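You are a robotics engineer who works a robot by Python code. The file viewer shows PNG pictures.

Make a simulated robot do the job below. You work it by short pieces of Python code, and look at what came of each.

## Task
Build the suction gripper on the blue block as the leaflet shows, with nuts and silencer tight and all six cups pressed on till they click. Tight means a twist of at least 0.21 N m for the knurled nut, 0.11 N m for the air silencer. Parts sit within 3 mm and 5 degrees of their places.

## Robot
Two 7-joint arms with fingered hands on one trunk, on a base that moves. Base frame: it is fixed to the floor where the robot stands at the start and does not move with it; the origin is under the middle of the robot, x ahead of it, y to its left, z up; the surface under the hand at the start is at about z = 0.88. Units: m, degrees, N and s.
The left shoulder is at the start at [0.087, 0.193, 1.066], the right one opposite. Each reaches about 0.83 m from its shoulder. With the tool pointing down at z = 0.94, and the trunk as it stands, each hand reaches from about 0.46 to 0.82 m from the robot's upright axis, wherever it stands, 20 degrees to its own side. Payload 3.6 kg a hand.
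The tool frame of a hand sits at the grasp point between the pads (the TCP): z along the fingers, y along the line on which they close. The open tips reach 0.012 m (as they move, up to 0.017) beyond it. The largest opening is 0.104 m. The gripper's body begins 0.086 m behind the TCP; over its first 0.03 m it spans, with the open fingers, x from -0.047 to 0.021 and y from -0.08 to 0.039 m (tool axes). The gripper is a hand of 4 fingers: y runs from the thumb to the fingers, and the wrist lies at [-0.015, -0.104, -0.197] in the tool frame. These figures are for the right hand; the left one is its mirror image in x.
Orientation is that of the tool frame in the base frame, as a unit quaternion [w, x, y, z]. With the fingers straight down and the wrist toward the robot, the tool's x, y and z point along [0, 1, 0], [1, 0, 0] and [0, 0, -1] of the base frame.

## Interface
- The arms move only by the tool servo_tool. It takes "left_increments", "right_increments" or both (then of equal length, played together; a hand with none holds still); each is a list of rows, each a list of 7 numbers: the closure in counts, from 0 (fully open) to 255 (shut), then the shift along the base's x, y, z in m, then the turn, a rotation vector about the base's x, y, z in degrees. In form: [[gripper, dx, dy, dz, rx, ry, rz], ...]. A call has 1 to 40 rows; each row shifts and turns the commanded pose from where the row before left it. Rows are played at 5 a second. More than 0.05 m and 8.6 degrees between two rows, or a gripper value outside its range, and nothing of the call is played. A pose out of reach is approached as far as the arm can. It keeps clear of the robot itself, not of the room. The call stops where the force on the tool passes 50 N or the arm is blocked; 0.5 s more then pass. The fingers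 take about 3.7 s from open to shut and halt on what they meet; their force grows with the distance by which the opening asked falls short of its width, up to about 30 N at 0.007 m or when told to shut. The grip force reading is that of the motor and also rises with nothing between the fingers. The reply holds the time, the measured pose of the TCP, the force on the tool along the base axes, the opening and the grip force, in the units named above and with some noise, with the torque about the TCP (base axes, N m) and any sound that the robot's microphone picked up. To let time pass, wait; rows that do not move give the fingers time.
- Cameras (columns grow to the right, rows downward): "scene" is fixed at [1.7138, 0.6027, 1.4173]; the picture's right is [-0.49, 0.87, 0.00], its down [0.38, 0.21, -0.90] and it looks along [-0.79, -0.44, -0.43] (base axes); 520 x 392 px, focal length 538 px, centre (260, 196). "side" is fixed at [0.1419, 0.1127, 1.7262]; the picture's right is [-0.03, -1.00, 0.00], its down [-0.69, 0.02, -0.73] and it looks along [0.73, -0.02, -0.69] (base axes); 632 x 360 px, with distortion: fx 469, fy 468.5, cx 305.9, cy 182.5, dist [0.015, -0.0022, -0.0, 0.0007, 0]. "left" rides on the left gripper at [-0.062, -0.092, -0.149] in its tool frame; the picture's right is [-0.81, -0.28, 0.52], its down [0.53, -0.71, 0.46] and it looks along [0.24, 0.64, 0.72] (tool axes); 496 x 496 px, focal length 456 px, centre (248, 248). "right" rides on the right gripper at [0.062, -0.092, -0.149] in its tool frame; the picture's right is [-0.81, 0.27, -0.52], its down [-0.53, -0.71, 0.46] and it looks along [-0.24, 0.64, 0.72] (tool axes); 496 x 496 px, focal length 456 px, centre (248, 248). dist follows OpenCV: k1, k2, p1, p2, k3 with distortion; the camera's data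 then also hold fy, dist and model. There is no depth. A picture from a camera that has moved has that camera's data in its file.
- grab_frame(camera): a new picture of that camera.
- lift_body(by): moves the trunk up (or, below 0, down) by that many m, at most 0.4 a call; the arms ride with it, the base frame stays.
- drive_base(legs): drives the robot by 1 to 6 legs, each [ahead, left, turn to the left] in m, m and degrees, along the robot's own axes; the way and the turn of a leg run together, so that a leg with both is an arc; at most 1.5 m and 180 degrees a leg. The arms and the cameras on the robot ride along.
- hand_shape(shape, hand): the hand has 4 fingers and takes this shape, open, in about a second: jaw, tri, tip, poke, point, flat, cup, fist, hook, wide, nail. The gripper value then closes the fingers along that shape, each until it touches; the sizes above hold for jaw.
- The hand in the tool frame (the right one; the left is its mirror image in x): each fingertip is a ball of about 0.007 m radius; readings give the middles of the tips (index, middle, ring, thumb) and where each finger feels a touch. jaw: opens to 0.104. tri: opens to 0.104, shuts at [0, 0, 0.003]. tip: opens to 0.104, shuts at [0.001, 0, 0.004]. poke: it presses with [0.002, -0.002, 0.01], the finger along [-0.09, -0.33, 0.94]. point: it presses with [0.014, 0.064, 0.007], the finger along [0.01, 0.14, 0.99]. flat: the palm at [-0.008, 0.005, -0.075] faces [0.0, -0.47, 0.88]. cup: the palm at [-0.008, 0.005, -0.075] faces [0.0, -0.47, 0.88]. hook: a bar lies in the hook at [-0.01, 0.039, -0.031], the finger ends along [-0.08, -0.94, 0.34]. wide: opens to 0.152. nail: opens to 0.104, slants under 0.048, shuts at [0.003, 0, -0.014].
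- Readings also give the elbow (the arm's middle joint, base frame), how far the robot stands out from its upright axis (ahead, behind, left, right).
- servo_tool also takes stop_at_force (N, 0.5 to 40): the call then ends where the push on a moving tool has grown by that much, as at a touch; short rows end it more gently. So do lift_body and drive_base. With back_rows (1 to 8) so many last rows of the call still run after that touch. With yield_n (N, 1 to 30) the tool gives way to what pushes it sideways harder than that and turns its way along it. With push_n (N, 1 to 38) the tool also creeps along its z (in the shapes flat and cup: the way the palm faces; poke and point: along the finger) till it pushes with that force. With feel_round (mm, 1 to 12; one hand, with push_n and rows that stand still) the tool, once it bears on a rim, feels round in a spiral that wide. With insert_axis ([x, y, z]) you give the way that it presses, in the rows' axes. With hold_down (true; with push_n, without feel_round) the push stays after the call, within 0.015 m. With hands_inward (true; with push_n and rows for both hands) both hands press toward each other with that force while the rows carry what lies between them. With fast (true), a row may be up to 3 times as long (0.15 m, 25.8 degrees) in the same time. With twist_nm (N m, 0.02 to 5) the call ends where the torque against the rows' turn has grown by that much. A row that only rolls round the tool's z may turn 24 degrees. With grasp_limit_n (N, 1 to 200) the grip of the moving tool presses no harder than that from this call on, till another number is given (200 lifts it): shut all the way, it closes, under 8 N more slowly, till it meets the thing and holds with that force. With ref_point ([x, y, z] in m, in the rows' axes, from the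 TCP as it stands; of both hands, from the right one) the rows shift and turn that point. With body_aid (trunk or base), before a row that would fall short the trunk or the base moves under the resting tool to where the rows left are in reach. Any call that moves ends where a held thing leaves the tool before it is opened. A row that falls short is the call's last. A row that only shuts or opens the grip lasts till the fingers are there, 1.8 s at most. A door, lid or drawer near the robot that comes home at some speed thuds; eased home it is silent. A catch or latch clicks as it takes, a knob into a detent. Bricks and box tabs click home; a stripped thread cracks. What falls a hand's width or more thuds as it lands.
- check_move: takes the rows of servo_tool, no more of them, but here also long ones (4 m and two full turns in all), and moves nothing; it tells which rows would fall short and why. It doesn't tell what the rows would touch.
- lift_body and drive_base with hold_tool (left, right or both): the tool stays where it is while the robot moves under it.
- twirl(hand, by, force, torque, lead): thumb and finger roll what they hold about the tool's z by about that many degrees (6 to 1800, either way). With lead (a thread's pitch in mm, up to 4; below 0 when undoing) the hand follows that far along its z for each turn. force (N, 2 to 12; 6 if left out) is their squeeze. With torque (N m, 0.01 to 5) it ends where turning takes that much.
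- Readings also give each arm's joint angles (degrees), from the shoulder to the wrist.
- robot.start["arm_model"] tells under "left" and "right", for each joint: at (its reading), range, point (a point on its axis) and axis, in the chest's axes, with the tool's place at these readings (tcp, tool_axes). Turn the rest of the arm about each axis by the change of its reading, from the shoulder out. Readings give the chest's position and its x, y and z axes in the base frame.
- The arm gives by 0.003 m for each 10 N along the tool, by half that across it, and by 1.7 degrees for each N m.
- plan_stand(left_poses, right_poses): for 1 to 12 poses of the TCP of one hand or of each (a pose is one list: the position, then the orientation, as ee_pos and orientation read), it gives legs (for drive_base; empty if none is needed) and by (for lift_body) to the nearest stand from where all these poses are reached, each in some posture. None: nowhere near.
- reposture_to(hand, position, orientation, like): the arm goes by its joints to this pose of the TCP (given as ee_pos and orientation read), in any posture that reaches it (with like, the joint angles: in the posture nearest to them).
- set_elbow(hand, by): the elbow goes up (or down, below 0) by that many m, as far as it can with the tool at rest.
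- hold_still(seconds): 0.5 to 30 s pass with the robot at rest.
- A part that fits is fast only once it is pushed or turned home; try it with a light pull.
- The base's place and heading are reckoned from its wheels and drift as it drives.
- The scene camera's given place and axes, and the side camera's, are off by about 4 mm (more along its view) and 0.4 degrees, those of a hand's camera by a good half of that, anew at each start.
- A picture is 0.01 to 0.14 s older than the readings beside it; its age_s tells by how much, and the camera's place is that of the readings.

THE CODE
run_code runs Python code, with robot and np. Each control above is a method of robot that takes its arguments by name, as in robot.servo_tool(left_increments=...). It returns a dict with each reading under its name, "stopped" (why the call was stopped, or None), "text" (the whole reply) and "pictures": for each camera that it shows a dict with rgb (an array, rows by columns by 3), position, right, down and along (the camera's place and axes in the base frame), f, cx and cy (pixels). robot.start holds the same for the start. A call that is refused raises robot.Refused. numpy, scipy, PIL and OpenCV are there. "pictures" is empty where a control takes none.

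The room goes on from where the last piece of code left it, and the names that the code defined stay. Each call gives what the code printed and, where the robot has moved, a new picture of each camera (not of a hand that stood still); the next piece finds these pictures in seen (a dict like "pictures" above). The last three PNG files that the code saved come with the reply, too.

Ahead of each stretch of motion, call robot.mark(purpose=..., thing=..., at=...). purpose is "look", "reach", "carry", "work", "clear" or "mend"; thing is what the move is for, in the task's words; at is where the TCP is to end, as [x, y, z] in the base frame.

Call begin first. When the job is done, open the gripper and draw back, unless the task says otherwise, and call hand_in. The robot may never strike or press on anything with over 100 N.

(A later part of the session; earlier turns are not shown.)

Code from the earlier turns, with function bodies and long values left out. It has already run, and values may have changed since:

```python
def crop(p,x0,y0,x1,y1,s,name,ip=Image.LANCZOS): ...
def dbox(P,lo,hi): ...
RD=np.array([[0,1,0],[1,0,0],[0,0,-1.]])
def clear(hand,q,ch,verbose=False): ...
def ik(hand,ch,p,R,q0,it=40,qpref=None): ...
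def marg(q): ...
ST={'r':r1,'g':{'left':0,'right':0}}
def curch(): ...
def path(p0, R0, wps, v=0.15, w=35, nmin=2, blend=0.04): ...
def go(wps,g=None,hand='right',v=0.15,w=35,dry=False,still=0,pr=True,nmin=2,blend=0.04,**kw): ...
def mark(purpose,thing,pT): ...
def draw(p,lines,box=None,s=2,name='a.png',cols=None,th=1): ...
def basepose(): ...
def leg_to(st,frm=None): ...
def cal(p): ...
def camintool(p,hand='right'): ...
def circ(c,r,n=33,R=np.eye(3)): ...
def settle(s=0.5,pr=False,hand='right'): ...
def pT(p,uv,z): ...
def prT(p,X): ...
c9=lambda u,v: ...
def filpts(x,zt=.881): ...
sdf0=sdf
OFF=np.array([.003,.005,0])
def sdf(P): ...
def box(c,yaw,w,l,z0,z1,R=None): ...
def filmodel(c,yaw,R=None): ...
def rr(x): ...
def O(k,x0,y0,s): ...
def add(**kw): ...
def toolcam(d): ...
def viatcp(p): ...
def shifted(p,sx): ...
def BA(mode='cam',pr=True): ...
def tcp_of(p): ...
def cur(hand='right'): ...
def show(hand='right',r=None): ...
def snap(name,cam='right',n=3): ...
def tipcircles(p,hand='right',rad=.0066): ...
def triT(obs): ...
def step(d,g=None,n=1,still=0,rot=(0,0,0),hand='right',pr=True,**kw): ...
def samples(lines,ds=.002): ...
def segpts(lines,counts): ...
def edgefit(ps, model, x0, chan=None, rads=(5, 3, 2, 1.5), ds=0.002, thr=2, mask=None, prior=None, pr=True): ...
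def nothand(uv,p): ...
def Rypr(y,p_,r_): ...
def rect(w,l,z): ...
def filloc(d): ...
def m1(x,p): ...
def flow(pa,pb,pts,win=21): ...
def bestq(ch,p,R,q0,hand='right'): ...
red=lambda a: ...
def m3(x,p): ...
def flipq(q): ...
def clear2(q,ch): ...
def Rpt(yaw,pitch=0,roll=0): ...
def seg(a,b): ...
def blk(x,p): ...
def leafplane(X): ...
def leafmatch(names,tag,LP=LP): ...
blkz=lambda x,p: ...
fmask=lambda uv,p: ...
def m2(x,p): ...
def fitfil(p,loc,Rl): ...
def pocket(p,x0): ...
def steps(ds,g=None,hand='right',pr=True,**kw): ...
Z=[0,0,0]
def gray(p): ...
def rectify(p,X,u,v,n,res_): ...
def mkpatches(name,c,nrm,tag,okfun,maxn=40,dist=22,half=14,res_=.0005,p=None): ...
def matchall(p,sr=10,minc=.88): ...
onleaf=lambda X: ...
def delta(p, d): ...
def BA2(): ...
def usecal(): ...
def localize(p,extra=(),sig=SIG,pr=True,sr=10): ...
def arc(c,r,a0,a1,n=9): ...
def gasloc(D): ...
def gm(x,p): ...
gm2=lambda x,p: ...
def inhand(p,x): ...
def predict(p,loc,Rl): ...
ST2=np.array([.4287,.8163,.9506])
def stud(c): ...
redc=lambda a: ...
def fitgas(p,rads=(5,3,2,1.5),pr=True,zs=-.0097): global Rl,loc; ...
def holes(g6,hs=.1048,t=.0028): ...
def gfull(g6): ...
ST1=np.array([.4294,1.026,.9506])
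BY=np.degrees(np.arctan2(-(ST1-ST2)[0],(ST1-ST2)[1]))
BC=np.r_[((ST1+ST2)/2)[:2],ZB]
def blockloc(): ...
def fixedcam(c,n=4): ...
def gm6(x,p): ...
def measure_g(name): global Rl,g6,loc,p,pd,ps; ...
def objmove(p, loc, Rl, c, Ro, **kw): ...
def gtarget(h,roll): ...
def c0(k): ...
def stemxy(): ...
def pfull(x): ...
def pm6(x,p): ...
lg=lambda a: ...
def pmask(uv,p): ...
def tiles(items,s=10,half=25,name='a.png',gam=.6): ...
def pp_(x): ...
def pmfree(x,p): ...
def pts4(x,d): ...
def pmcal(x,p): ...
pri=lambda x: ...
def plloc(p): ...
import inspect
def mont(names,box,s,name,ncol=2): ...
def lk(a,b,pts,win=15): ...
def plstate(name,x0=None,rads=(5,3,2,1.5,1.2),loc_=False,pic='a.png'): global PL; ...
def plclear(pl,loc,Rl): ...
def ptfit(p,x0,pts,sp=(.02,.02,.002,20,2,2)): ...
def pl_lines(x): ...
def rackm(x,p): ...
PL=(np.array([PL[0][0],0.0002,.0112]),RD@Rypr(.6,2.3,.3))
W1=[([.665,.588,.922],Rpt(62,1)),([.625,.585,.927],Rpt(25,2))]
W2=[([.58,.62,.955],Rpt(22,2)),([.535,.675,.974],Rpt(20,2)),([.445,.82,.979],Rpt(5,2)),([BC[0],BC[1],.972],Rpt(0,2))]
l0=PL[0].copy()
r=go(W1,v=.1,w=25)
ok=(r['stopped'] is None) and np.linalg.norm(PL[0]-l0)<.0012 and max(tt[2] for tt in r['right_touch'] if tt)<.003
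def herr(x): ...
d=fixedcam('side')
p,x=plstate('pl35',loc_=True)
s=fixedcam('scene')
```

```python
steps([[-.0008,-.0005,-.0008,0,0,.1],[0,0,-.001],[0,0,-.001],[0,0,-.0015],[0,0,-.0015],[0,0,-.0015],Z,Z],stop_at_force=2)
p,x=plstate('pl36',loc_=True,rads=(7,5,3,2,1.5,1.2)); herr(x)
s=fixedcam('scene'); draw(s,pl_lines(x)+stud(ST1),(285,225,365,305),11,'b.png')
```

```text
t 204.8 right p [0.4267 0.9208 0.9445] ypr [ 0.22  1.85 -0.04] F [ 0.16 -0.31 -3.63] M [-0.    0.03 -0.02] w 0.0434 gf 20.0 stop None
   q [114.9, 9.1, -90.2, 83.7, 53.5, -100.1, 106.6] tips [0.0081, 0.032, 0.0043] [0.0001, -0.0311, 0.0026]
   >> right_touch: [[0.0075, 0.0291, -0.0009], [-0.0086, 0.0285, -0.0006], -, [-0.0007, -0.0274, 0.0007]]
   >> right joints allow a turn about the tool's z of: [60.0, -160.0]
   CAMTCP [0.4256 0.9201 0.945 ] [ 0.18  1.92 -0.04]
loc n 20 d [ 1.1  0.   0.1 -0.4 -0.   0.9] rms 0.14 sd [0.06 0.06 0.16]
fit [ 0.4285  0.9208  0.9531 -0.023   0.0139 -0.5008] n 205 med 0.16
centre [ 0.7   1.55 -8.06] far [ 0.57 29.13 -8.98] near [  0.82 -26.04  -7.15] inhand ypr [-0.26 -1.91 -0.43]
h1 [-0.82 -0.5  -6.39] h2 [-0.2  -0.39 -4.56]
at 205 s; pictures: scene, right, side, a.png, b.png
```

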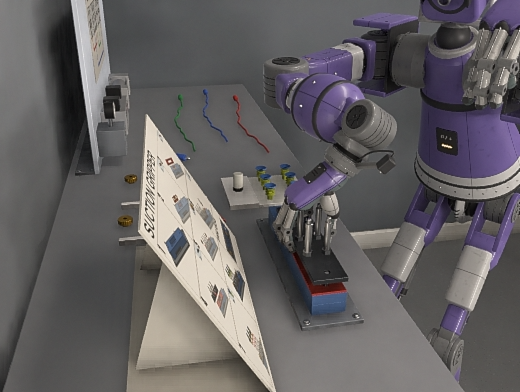

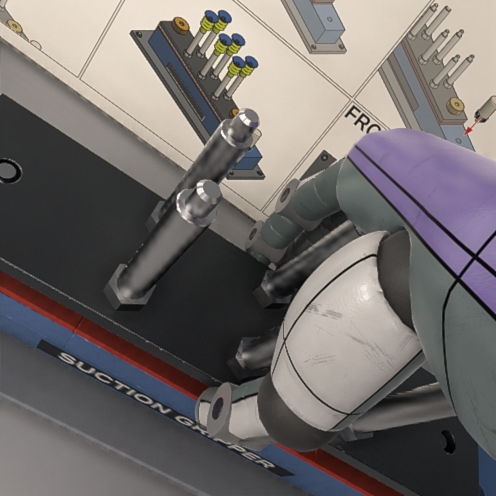

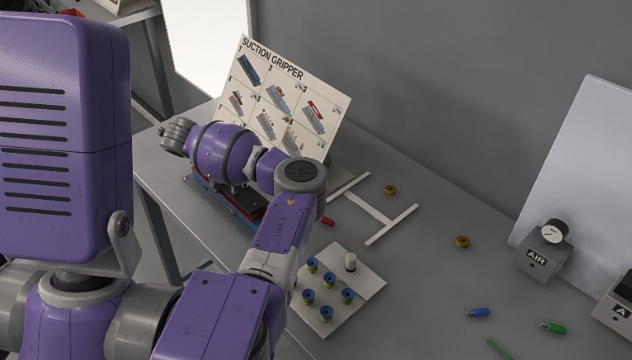

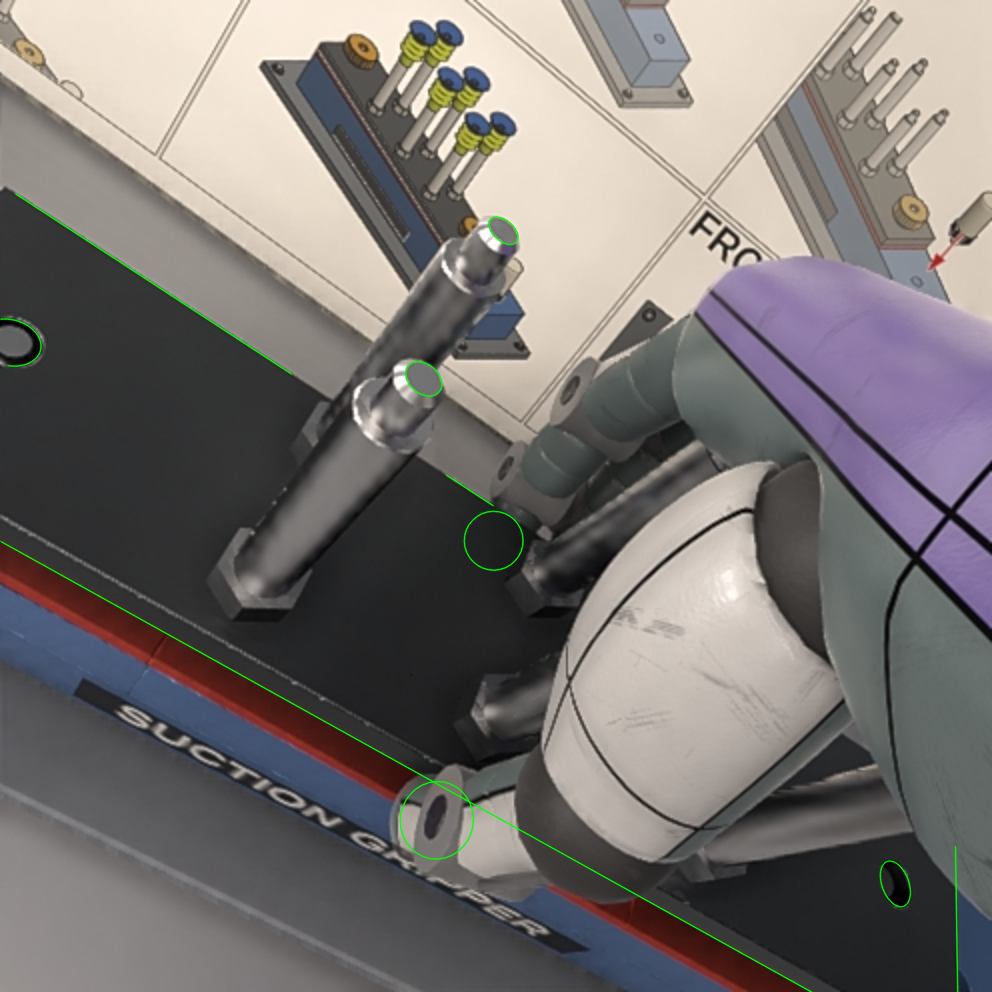

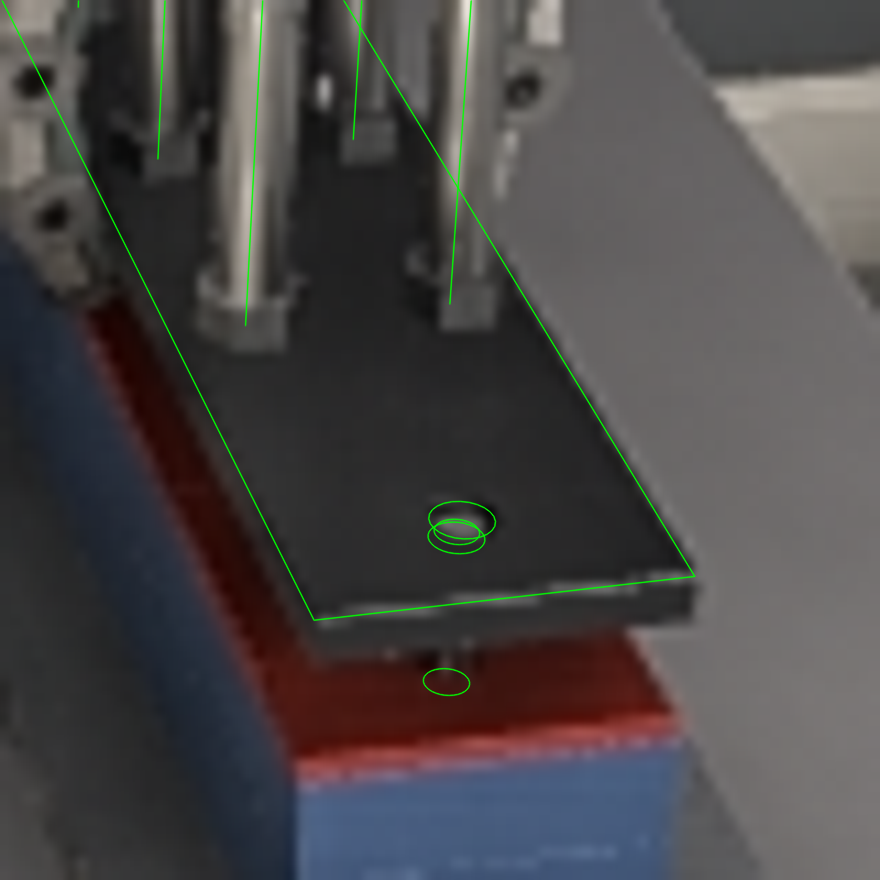

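```python
steps([[.0002,.0002,-.002,.3,0,0],[0,0,-.0015],[0,0,-.001],[0,0,-.001],[0,0,-.001],[0,0,-.001],[0,0,-.001],Z,Z],stop_at_force=2)
p,x=plstate('pl37',loc_=True,rads=(7,5,3,2,1.5,1.2)); herr(x)
```

```text
t 206.3 right p [0.4262 0.9215 0.9424] ypr [0.33 1.76 0.54] F [ 0.32  1.44 -2.7 ] M [-0.01 -0.04  0.04] w 0.0435 gf 19.9 stop stopped in row 5 (right hand): the force on the tool changed by as much as was asked; the commanded pose now lies on the row's line, as far along as the tool got
   q [114.5, 9.3, -90.3, 84.0, 52.9, -99.7, 107.1] tips [0.0081, 0.032, 0.0043] [0.0001, -0.0311, 0.0026]
   >> right_touch: [[0.0085, 0.029, -0.001], [-0.0102, 0.029, 0.0012], -, [0.0004, -0.027, 0.0008]]
   >> right joints allow a turn about the tool's z of: [60.0, -160.0]
   >> stopped in row 5 (right hand): the force on the tool changed by as much as was asked; the commanded pose now lies on the row's line, as far along as the tool got
   CAMTCP [0.4265 0.9207 0.9418] [0.29 1.61 0.43]
loc n 20 d [ 0.3 -0.1  0.3 -0.2  0.   0.3] rms 0.07 sd [0.06 0.05 0.16]
fit [ 0.4286  0.9211  0.95   -0.2782 -0.2197 -0.157 ] n 200 med 0.17
centre [ 0.51  1.52 -7.95] far [ 0.24 29.11 -8.84] near [  0.79 -26.06  -7.06] inhand ypr [-0.57 -1.84 -0.56]
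h1 [-0.24 -0.17 -8.88] h2 [-0.56 -0.06 -8.3 ]
at 206 s; pictures: scene, side, a.png
```

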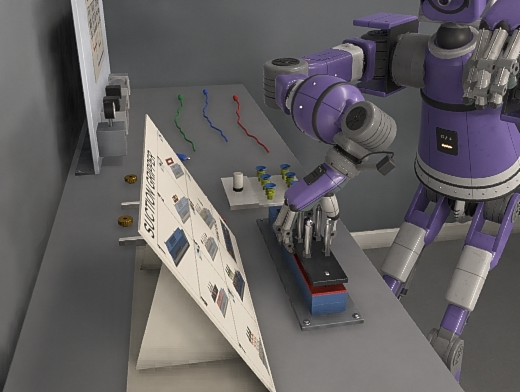

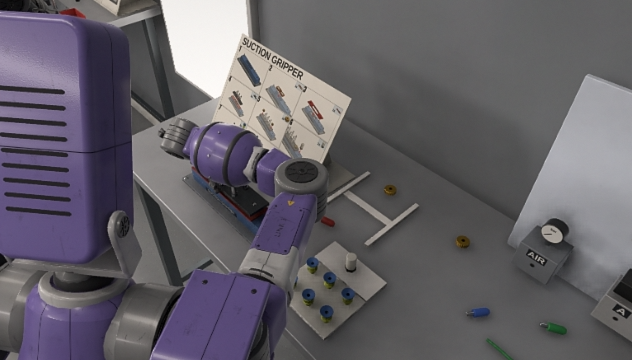

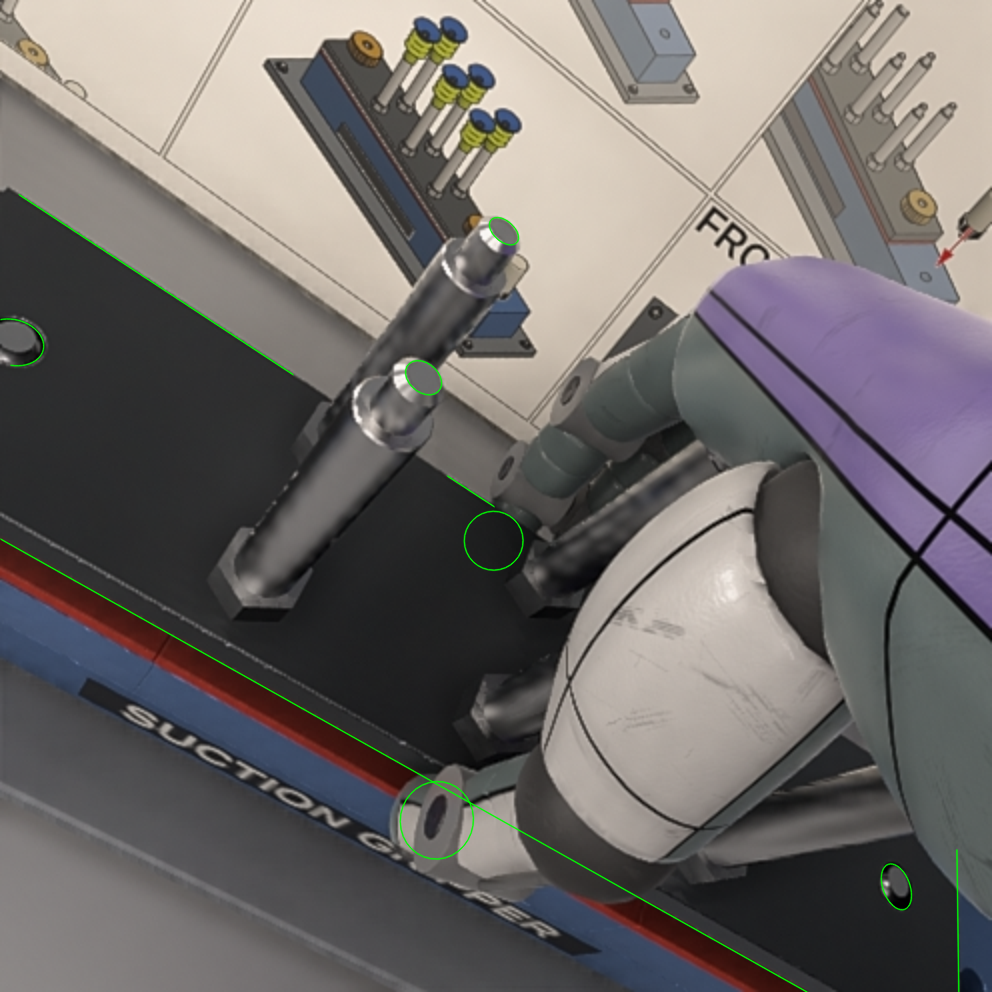

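```python
steps([Z,Z,Z],g=255,grasp_limit_n=7)
steps([[0,0,-.001]]*5+[Z,Z],stop_at_force=3)
PL=(PL[0]+[0,0,.005],RD@Rypr(-.4,-1.5,-.5))
s=fixedcam('scene'); crop(s,270,215,365,320,9,'b.png')
p=snap('pl38'); crop(p,0,0,496,496,2,'a.png')
```

```text
t 207.3 right p [0.4263 0.9212 0.9425] ypr [0.23 1.69 0.39] F [-0.39  0.46 -1.86] M [-0.06 -0.02 -0.02] w 0.0467 gf 8.1 stop None
   q [114.5, 9.3, -90.3, 84.0, 52.9, -99.8, 107.1] tips [0.0085, 0.032, 0.0036] [0.0013, -0.0318, 0.0032]
   >> right_touch: [[0.0096, 0.0292, -0.0011], [-0.0098, 0.0284, 0.0034], -, [0.0011, -0.0268, 0.0012]]
   >> right joints allow a turn about the tool's z of: [60.0, -160.0]
   CAMTCP [0.426  0.9197 0.9415] [0.19 1.7  0.3 ]
t 208.5 right p [0.4262 0.9212 0.9424] ypr [0.23 1.69 0.39] F [ 0.01 -0.14 -1.4 ] M [-0.08 -0.05 -0.07] w 0.0474 gf 7.1 stop stopped in row 4 (right hand): the force on the tool changed by as much as was asked; the commanded pose now lies on the row's line, as far along as the tool got
   q [114.4, 9.3, -90.3, 84.0, 52.8, -99.9, 107.1] tips [0.0085, 0.032, 0.0036] [0.0, -0.032, 0.0034]
   >> right_touch: [[0.0085, 0.0296, -0.0009], [-0.0097, 0.0296, 0.0031], -, [0.0002, -0.0274, 0.0008]]
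   >> right joints allow a turn about the tool's z of: [60.0, -160.0]
   >> stopped in row 4 (right hand): the force on the tool changed by as much as was asked; the commanded pose now lies on the row's line, as far along as the tool got
   CAMTCP [0.426  0.9198 0.9415] [0.21 1.65 0.28]
at 209 s; pictures: scene, right, side, b.png, a.png
```

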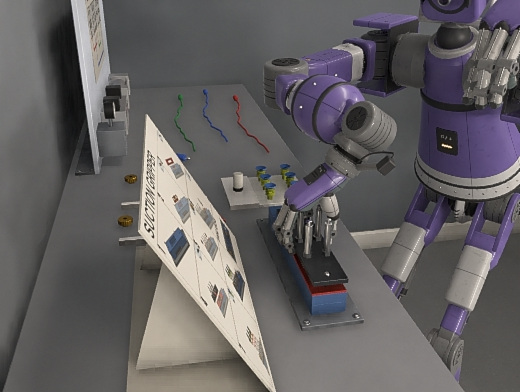

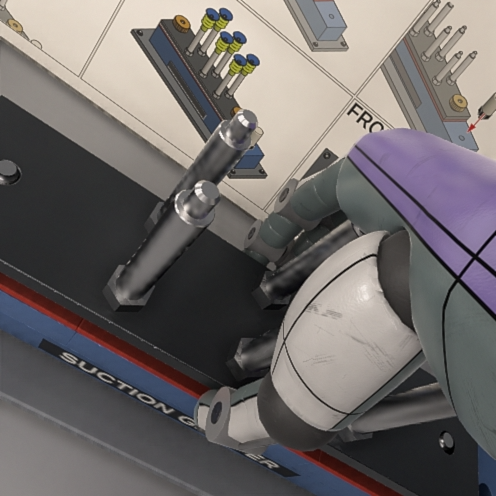

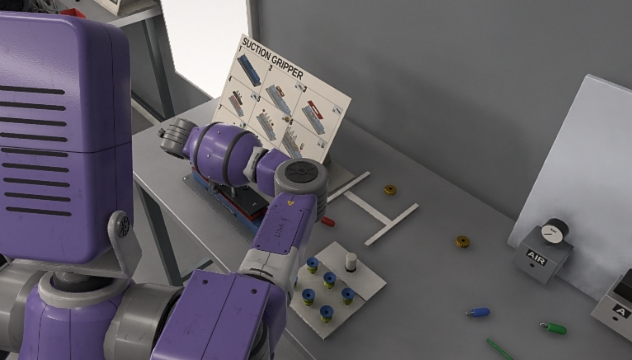

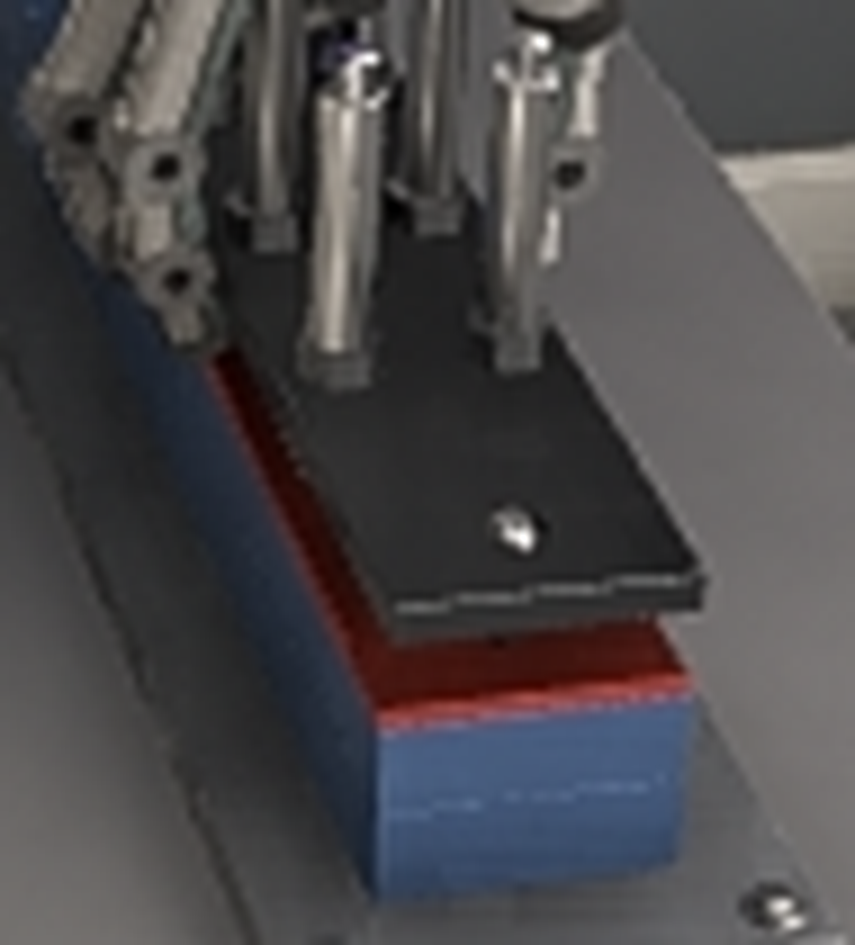

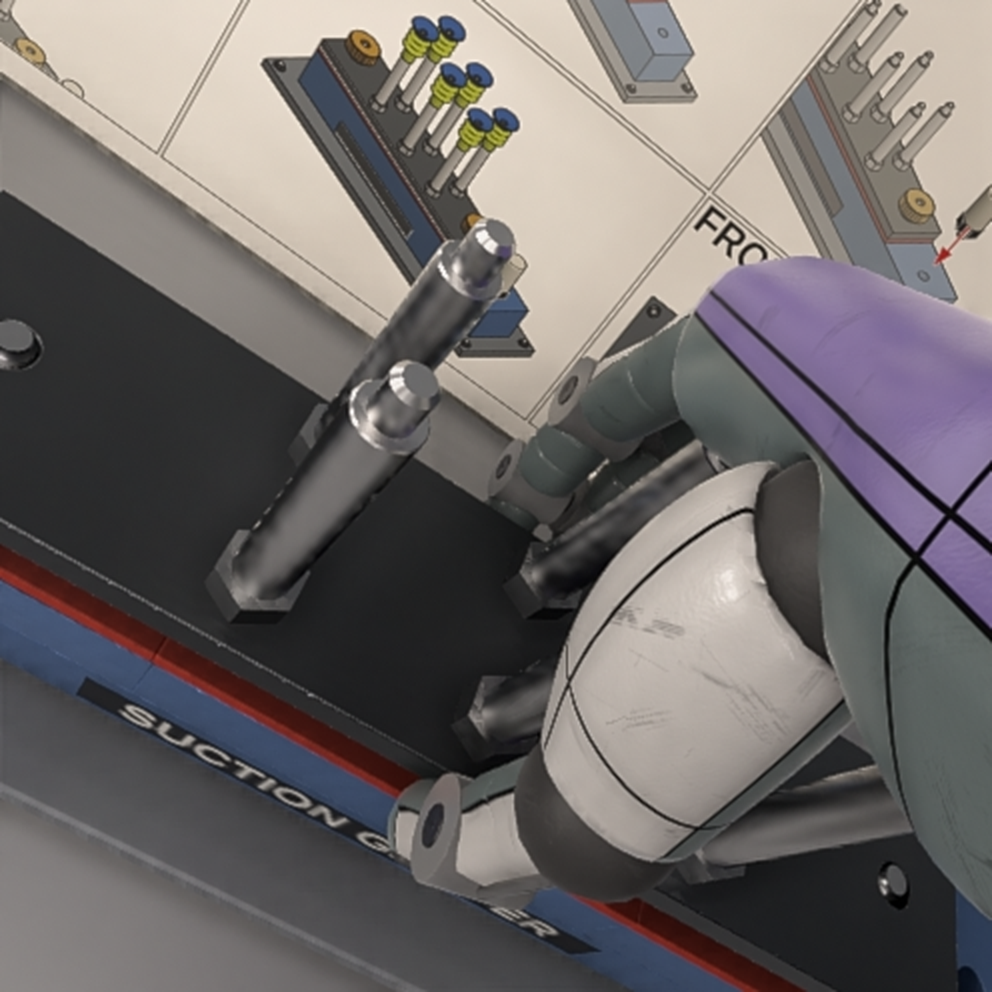

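```python
steps([Z,Z,[0,0,-.001],[0,0,-.0015],[0,0,-.0015],[0,0,-.001],[0,0,-.001],[0,0,-.001],Z,Z,Z,Z,Z],g=[136,136,128,128,128,128,120,120,120,112,100,90,90],stop_at_force=9)
p,x=plstate('pl39',x0=np.r_[BC[:2],.936,BY,0,0],loc_=True,rads=(7,5,3,2,1.5,1.2)); herr(x)
s=fixedcam('scene'); draw(s,pl_lines(x),(270,215,365,320),9,'b.png')
```

```text
t 210.6 right p [0.4262 0.9222 0.9416] ypr [0.22 1.33 0.38] F [0.66 0.75 0.3 ] M [-0.03 -0.   -0.02] w 0.0572 gf 0.0 stop stopped in row 8 (right hand): the force on the tool changed by as much as was asked; the commanded pose now lies on the row's line, as far along as the tool got
   q [114.2, 9.3, -90.2, 84.0, 52.4, -99.9, 107.2] tips [0.0094, 0.0356, 0.0042] [0.0005, -0.0361, 0.0029]
   >> right_touch: [[0.0089, 0.0299, 0.0056], -, -, -]
   >> right joints allow a turn about the tool's z of: [60.0, -160.0]
   >> stopped in row 8 (right hand): the force on the tool changed by as much as was asked; the commanded pose now lies on the row's line, as far along as the tool got
   CAMTCP [0.4274 0.9191 0.9405] [0.1  1.44 0.38]
loc n 20 d [ 0.3  1.6  0.4  0.6 -0.1  0. ] rms 0.02 sd [0.06 0.05 0.15]
fit [ 0.4295  0.9202  0.9367 -0.4363  0.3211 -0.0396] n 201 med 0.17
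centre [-0.51  1.91  4.13] far [-0.77 29.5   3.59] near [ -0.26 -25.68   4.67] inhand ypr [-0.53 -1.12 -0.44]
h1 [  0.8   -1.04 -21.93] h2 [ -0.09  -0.93 -21.78]
at 211 s; pictures: scene, right, side, a.png, b.png
```

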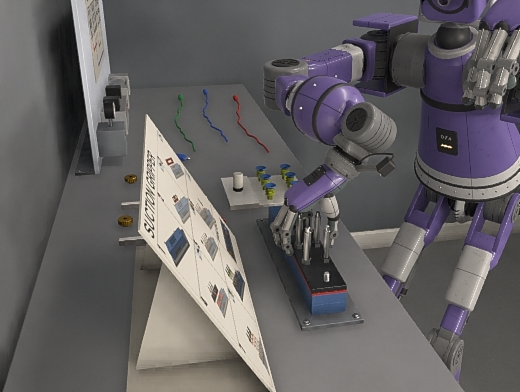

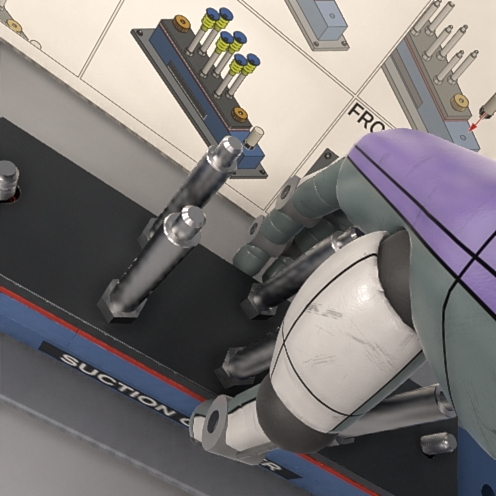

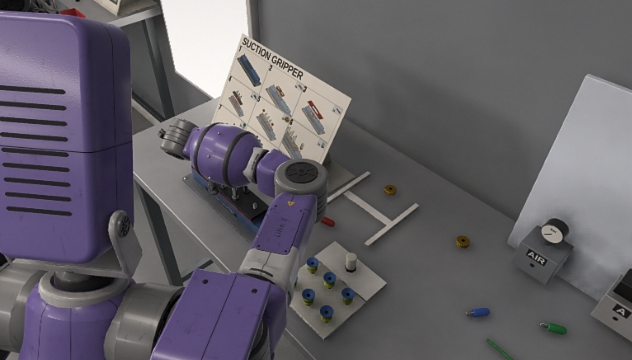

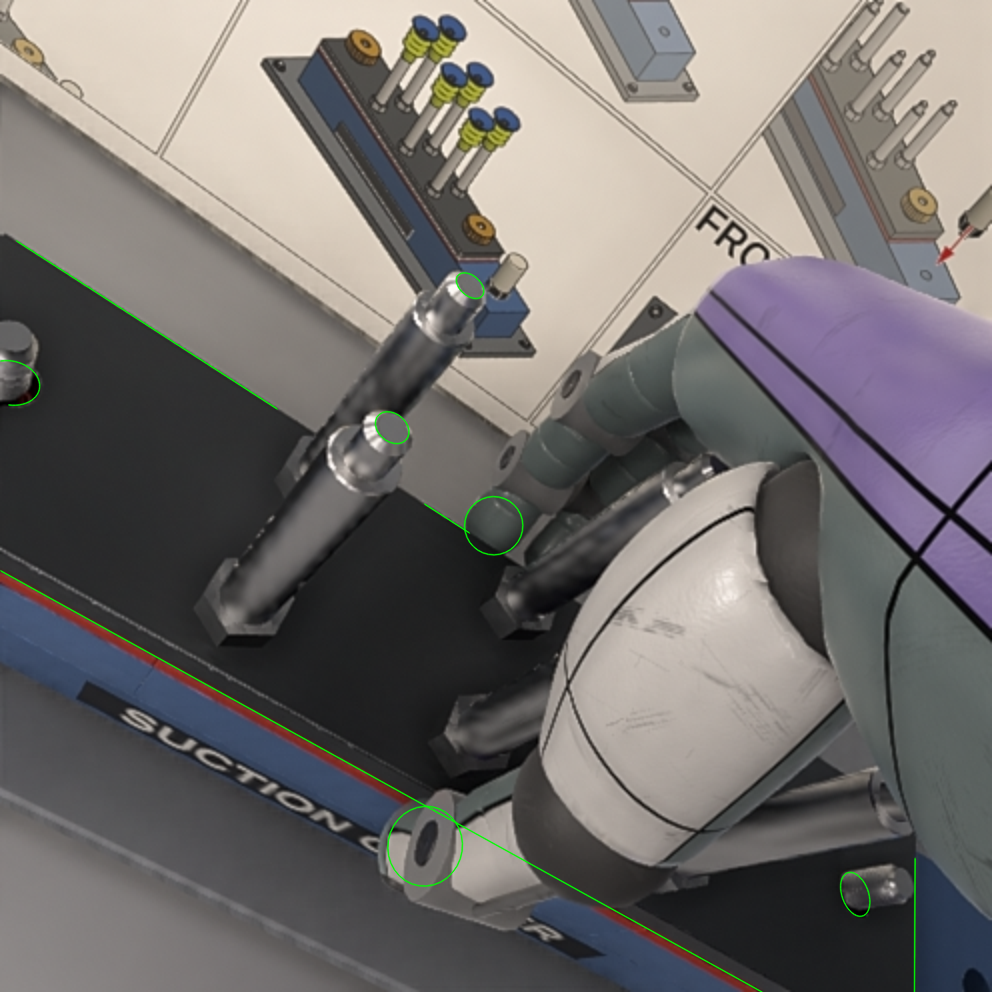

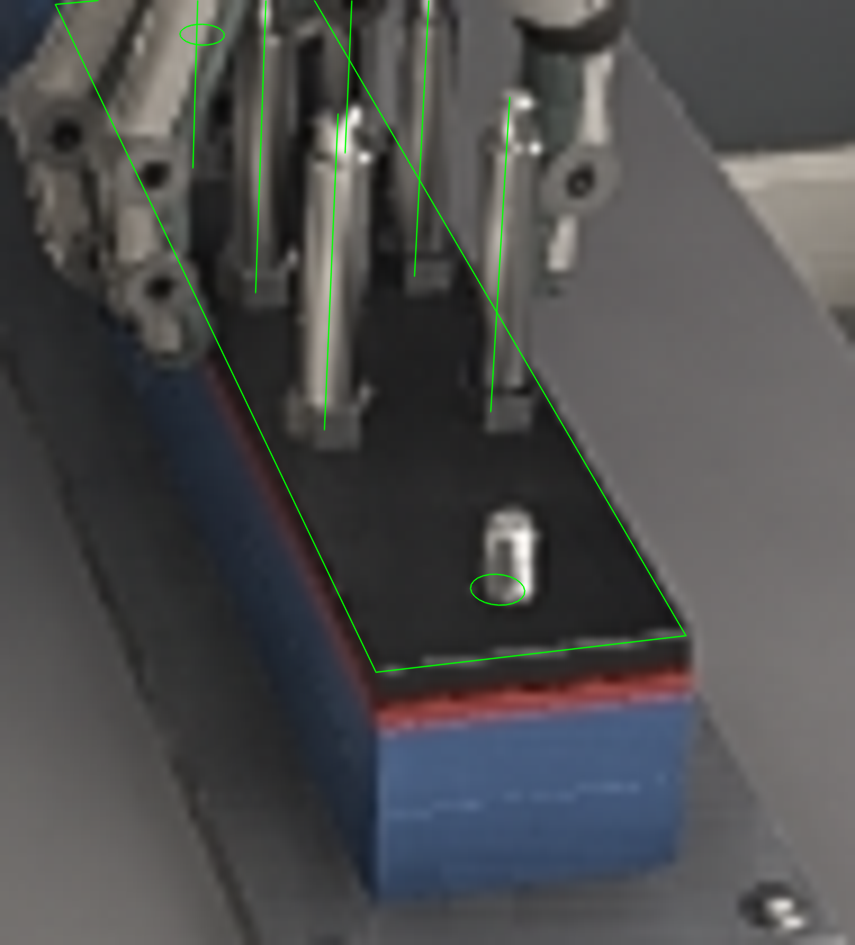

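```python
XP=x.copy(); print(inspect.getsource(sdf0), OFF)
ch=curch(); q0=np.array(ST['r']['right_joint angles'])
for c,z,yaws in [(ST1[:2],.95,(-15,0,20,35,50)),(ST1[:2],1.03,(0,20,35)),(ST2[:2],.95,(-30,0,35,70,90)),((.7478,.6702),.892,(0,20,35,50)),((.7393,.4483),.892,(0,20,35,50)),((.4285,.7586),.96,(-50,0,50,90)),((.4936,.5697),.92,(0,35,70,90))]:
    for yaw in yaws:
        q,e=ik('right',ch,np.r_[c,z],Rpt(yaw),q0,it=150); print(np.round(c,3),z,yaw,round(e,4),q.round(),round(marg(q)),clear('right',q,ch,1))
```

```text
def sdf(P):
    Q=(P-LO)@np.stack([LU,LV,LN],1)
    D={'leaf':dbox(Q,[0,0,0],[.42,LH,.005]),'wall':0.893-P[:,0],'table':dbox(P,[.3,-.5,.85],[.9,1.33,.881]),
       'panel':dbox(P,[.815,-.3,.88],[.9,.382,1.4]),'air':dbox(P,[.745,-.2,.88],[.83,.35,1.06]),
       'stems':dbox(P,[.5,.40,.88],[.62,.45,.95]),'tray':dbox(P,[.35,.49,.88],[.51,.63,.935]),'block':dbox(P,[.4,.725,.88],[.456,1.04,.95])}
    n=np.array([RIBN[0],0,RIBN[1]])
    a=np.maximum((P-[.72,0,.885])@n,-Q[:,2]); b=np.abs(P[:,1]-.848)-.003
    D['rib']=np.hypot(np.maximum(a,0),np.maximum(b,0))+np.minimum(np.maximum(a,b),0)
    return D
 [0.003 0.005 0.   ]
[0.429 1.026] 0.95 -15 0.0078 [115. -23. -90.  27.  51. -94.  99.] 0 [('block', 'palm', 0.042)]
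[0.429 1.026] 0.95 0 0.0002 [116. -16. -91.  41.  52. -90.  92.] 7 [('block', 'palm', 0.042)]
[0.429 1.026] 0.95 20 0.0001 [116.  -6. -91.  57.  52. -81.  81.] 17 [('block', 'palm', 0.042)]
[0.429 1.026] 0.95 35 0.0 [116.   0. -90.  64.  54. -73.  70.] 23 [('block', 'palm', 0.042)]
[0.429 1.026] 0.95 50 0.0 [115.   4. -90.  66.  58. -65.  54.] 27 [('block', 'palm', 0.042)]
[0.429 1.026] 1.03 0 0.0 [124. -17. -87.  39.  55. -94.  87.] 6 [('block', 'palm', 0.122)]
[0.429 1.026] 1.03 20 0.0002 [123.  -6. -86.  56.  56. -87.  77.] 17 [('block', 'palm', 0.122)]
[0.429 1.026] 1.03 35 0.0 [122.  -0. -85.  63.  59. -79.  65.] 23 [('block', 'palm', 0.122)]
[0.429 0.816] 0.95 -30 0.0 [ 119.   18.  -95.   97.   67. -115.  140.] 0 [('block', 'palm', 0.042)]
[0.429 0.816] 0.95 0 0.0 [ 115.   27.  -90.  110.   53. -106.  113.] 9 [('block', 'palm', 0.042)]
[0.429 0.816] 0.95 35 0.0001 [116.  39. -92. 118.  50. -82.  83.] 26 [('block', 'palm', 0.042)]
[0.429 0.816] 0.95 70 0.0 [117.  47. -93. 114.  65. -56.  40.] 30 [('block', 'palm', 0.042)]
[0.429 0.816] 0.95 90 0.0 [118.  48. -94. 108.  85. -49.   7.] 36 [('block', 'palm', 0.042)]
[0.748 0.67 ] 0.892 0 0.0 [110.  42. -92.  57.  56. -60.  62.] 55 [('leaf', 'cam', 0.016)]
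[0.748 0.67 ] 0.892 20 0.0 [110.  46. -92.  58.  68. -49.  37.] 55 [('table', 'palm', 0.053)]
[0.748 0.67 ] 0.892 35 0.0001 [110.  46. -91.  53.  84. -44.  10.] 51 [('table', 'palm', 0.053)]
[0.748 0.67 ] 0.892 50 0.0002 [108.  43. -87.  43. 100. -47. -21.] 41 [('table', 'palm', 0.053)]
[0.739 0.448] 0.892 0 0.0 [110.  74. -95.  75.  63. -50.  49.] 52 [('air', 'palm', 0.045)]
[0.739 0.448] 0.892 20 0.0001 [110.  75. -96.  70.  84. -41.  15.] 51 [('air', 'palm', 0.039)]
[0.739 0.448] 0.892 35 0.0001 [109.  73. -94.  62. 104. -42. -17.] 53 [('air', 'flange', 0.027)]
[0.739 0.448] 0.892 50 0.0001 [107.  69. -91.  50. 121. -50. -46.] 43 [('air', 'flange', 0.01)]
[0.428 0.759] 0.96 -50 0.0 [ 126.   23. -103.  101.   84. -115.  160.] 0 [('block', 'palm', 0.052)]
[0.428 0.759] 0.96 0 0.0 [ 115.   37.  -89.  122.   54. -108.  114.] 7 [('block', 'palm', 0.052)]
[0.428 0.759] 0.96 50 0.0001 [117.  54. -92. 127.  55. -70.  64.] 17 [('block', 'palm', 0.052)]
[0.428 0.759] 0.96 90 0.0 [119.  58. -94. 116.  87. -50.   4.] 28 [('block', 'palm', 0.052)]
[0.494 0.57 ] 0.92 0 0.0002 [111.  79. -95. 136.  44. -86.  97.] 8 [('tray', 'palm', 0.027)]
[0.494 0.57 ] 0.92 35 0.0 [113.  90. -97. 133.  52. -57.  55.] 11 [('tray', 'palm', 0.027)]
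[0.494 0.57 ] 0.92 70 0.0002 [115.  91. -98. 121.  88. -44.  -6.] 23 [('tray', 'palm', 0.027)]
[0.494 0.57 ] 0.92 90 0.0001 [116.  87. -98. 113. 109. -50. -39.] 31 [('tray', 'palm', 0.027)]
at 211 s; pictures: none, as the robot has not moved
```

```python
def sdf(P):
    D=sdf0(P-OFF); D['stems']=dbox(P,[.407,.865,.88],[.451,.977,ST.get('stemtop',1.004)]); D['air']=np.minimum(dbox(P,[.75,-.2,.88],[.83,.34,.975]),dbox(P,[.775,-.2,.88],[.83,.325,1.045])); return D
NA=np.array([.7478,.6702,.8938]); NB=np.array([.7393,.4483,.8936])
t0,R0=cur()
mark('clear','stem plate',[t0[0],t0[1],1.025])
Wp=[([.4293,.9205,.946],Rpt(0,.8)),([.4293,.9205,1.03],Rpt(0)),([.47,.74,1.035],Rpt(22)),([.62,.665,.99],Rpt(30)),(np.r_[NA[:2],.935],Rpt(30))]
go(Wp,v=.18,dry=True)
steps([[.0008,0,.001],[.0006,0,.002]],g=[100,84],pr=False,grasp_limit_n=6)
go(Wp[1:2],v=.12,pr=False)
mark('reach','knurled nut',np.r_[NA[:2],.892])
t0,R0=cur(); n=len(path(t0,R0,Wp[2:],v=.2))
go(Wp[2:],v=.2,g=list(np.linspace(84,146,n)),still=1)
p=snap('n1'); draw(p,[circ(NA,.015)]+tipcircles(p),None,2,'a.png'); crop(p,130,300,250,420,8,'b.png')
```

```text
sim rows 19 worst (-0.012, 'stems', 'palm', 0) err 0.0001 marg 9 q [110.  47. -83.  57.  74. -53.  19.]
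every row is in reach
t 216.6 right p [0.7454 0.6712 0.9336] ypr [30.19 -0.36  0.31] F [ 0.15 -0.13 -0.1 ] M [0.01 0.02 0.  ] w 0.0442 gf 0.0 stop None
   q [111.4, 47.8, -85.4, 58.3, 74.8, -51.7, 19.7] tips [0.0091, 0.0289, 0.0036] [-0.0008, -0.03, 0.0033]
   >> right joints allow a turn about the tool's z of: [70.0, -30.0]
   CAMTCP [0.7449 0.6713 0.934 ] [30.08 -0.25  0.21]
at 217 s; pictures: scene, right, side, a.png, b.png
```

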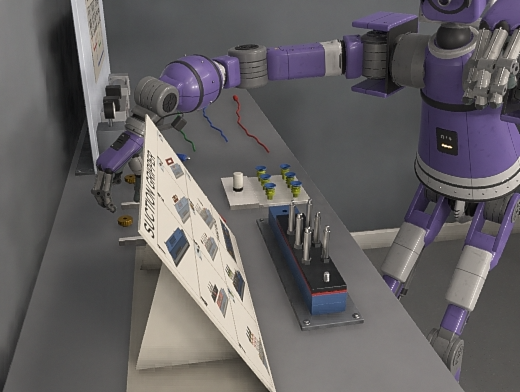

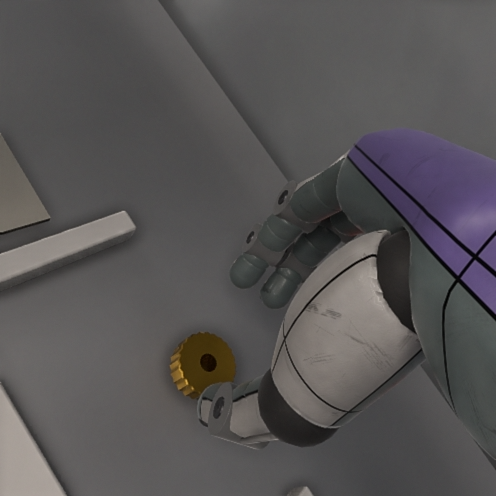

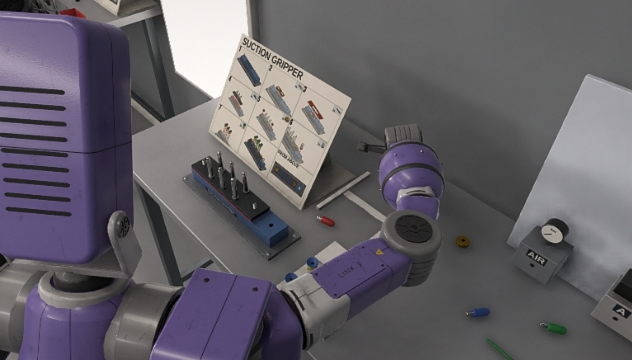

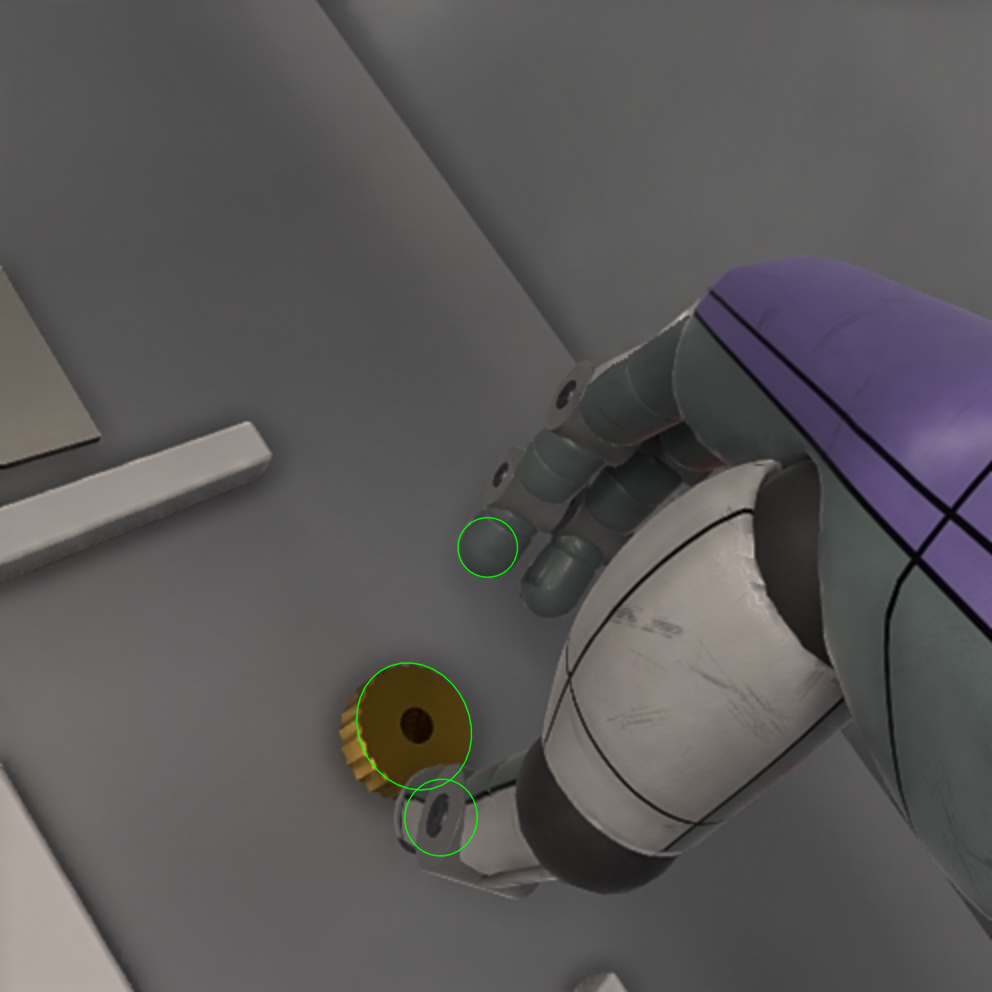

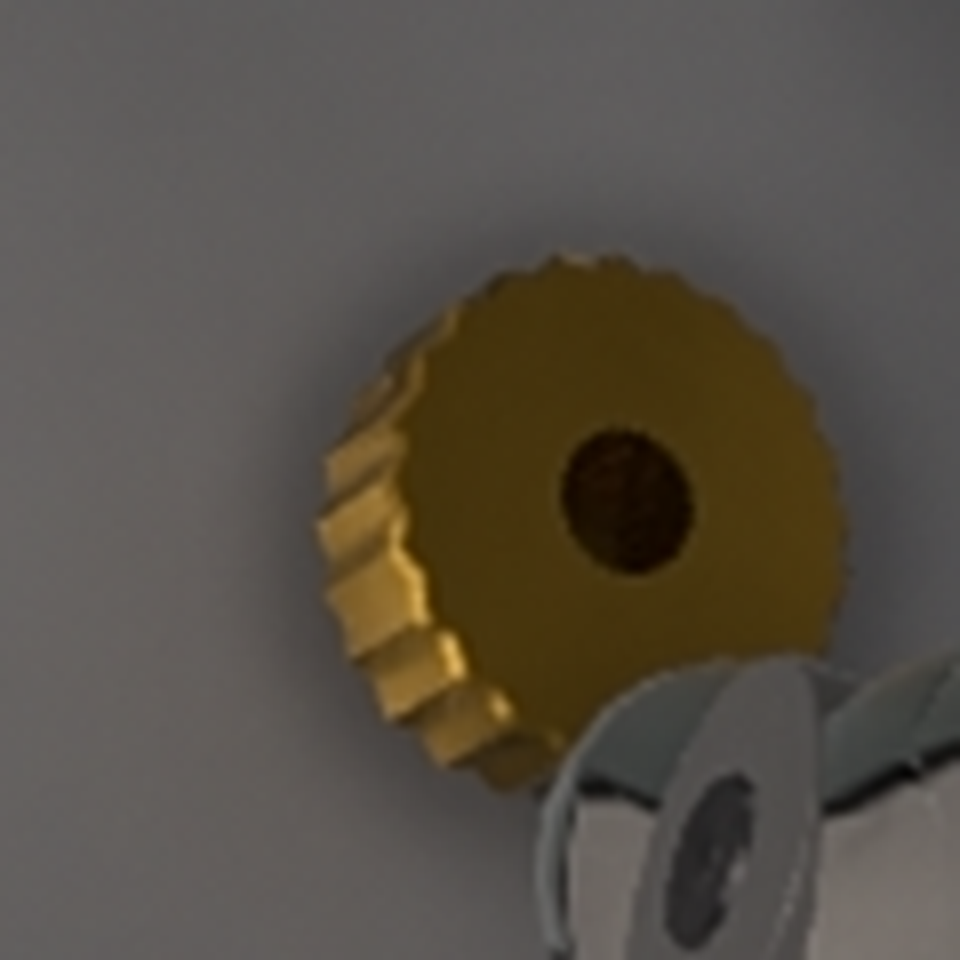

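```python
def holefit(p,c,r=.0042,rads=(5,3,2,1.5),fr=True,chan=lg):
    z=c[2]
    xx=edgefit([p],lambda x,p:[circ([x[0],x[1],z],x[2],41)],[c[0],c[1],r],chan=chan,rads=rads,ds=.0003,pr=False,prior=(None if fr else (lambda x:np.r_[(x[2]-r)/1e-5])))
    return np.r_[xx[:2],z],xx[2]
c1,r1=holefit(p,pT(p,(208.5,362.7),.8938)); print(c1,r1); pn1=p
go([(np.r_[c1[:2],.915],Rpt(30,-.3)),(np.r_[c1[:2],.902],Rpt(30,-.3))],v=.06)
p=snap('n2'); c2,r2=holefit(p,c1,rads=(7,5,3,2,1.5)); print(c2,r2)
print(triT([(pn1,prT(pn1,c1[None])[0]),(p,prT(p,c2[None])[0])]))
draw(p,[circ(c2,.015),circ(c2,r2)]+tipcircles(p),(150,240,330,440),5,'a.png')
```

```text
[0.7478 0.6699 0.8938] 0.004206598936157838
t 217.9 right p [0.749  0.6726 0.9033] ypr [30.03 -0.29  0.21] F [ 1.32 -0.62 -0.6 ] M [-0.02 -0.05  0.  ] w 0.0439 gf 0.1 stop None
   q [109.6, 46.4, -88.1, 55.3, 76.2, -47.3, 19.1] tips [0.0091, 0.0289, 0.0036] [-0.0008, -0.03, 0.0033]
   >> right joints allow a turn about the tool's z of: [70.0, -30.0]
   CAMTCP [0.7501 0.6707 0.9024] [29.96 -0.28  0.15]
[0.7485 0.6693 0.8938] 0.004197924329242853
(array([0.7417, 0.6702, 0.9023]), [[0.2, 0.5], [-0.3, -0.6]])
at 218 s; pictures: scene, right, side, a.png
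```

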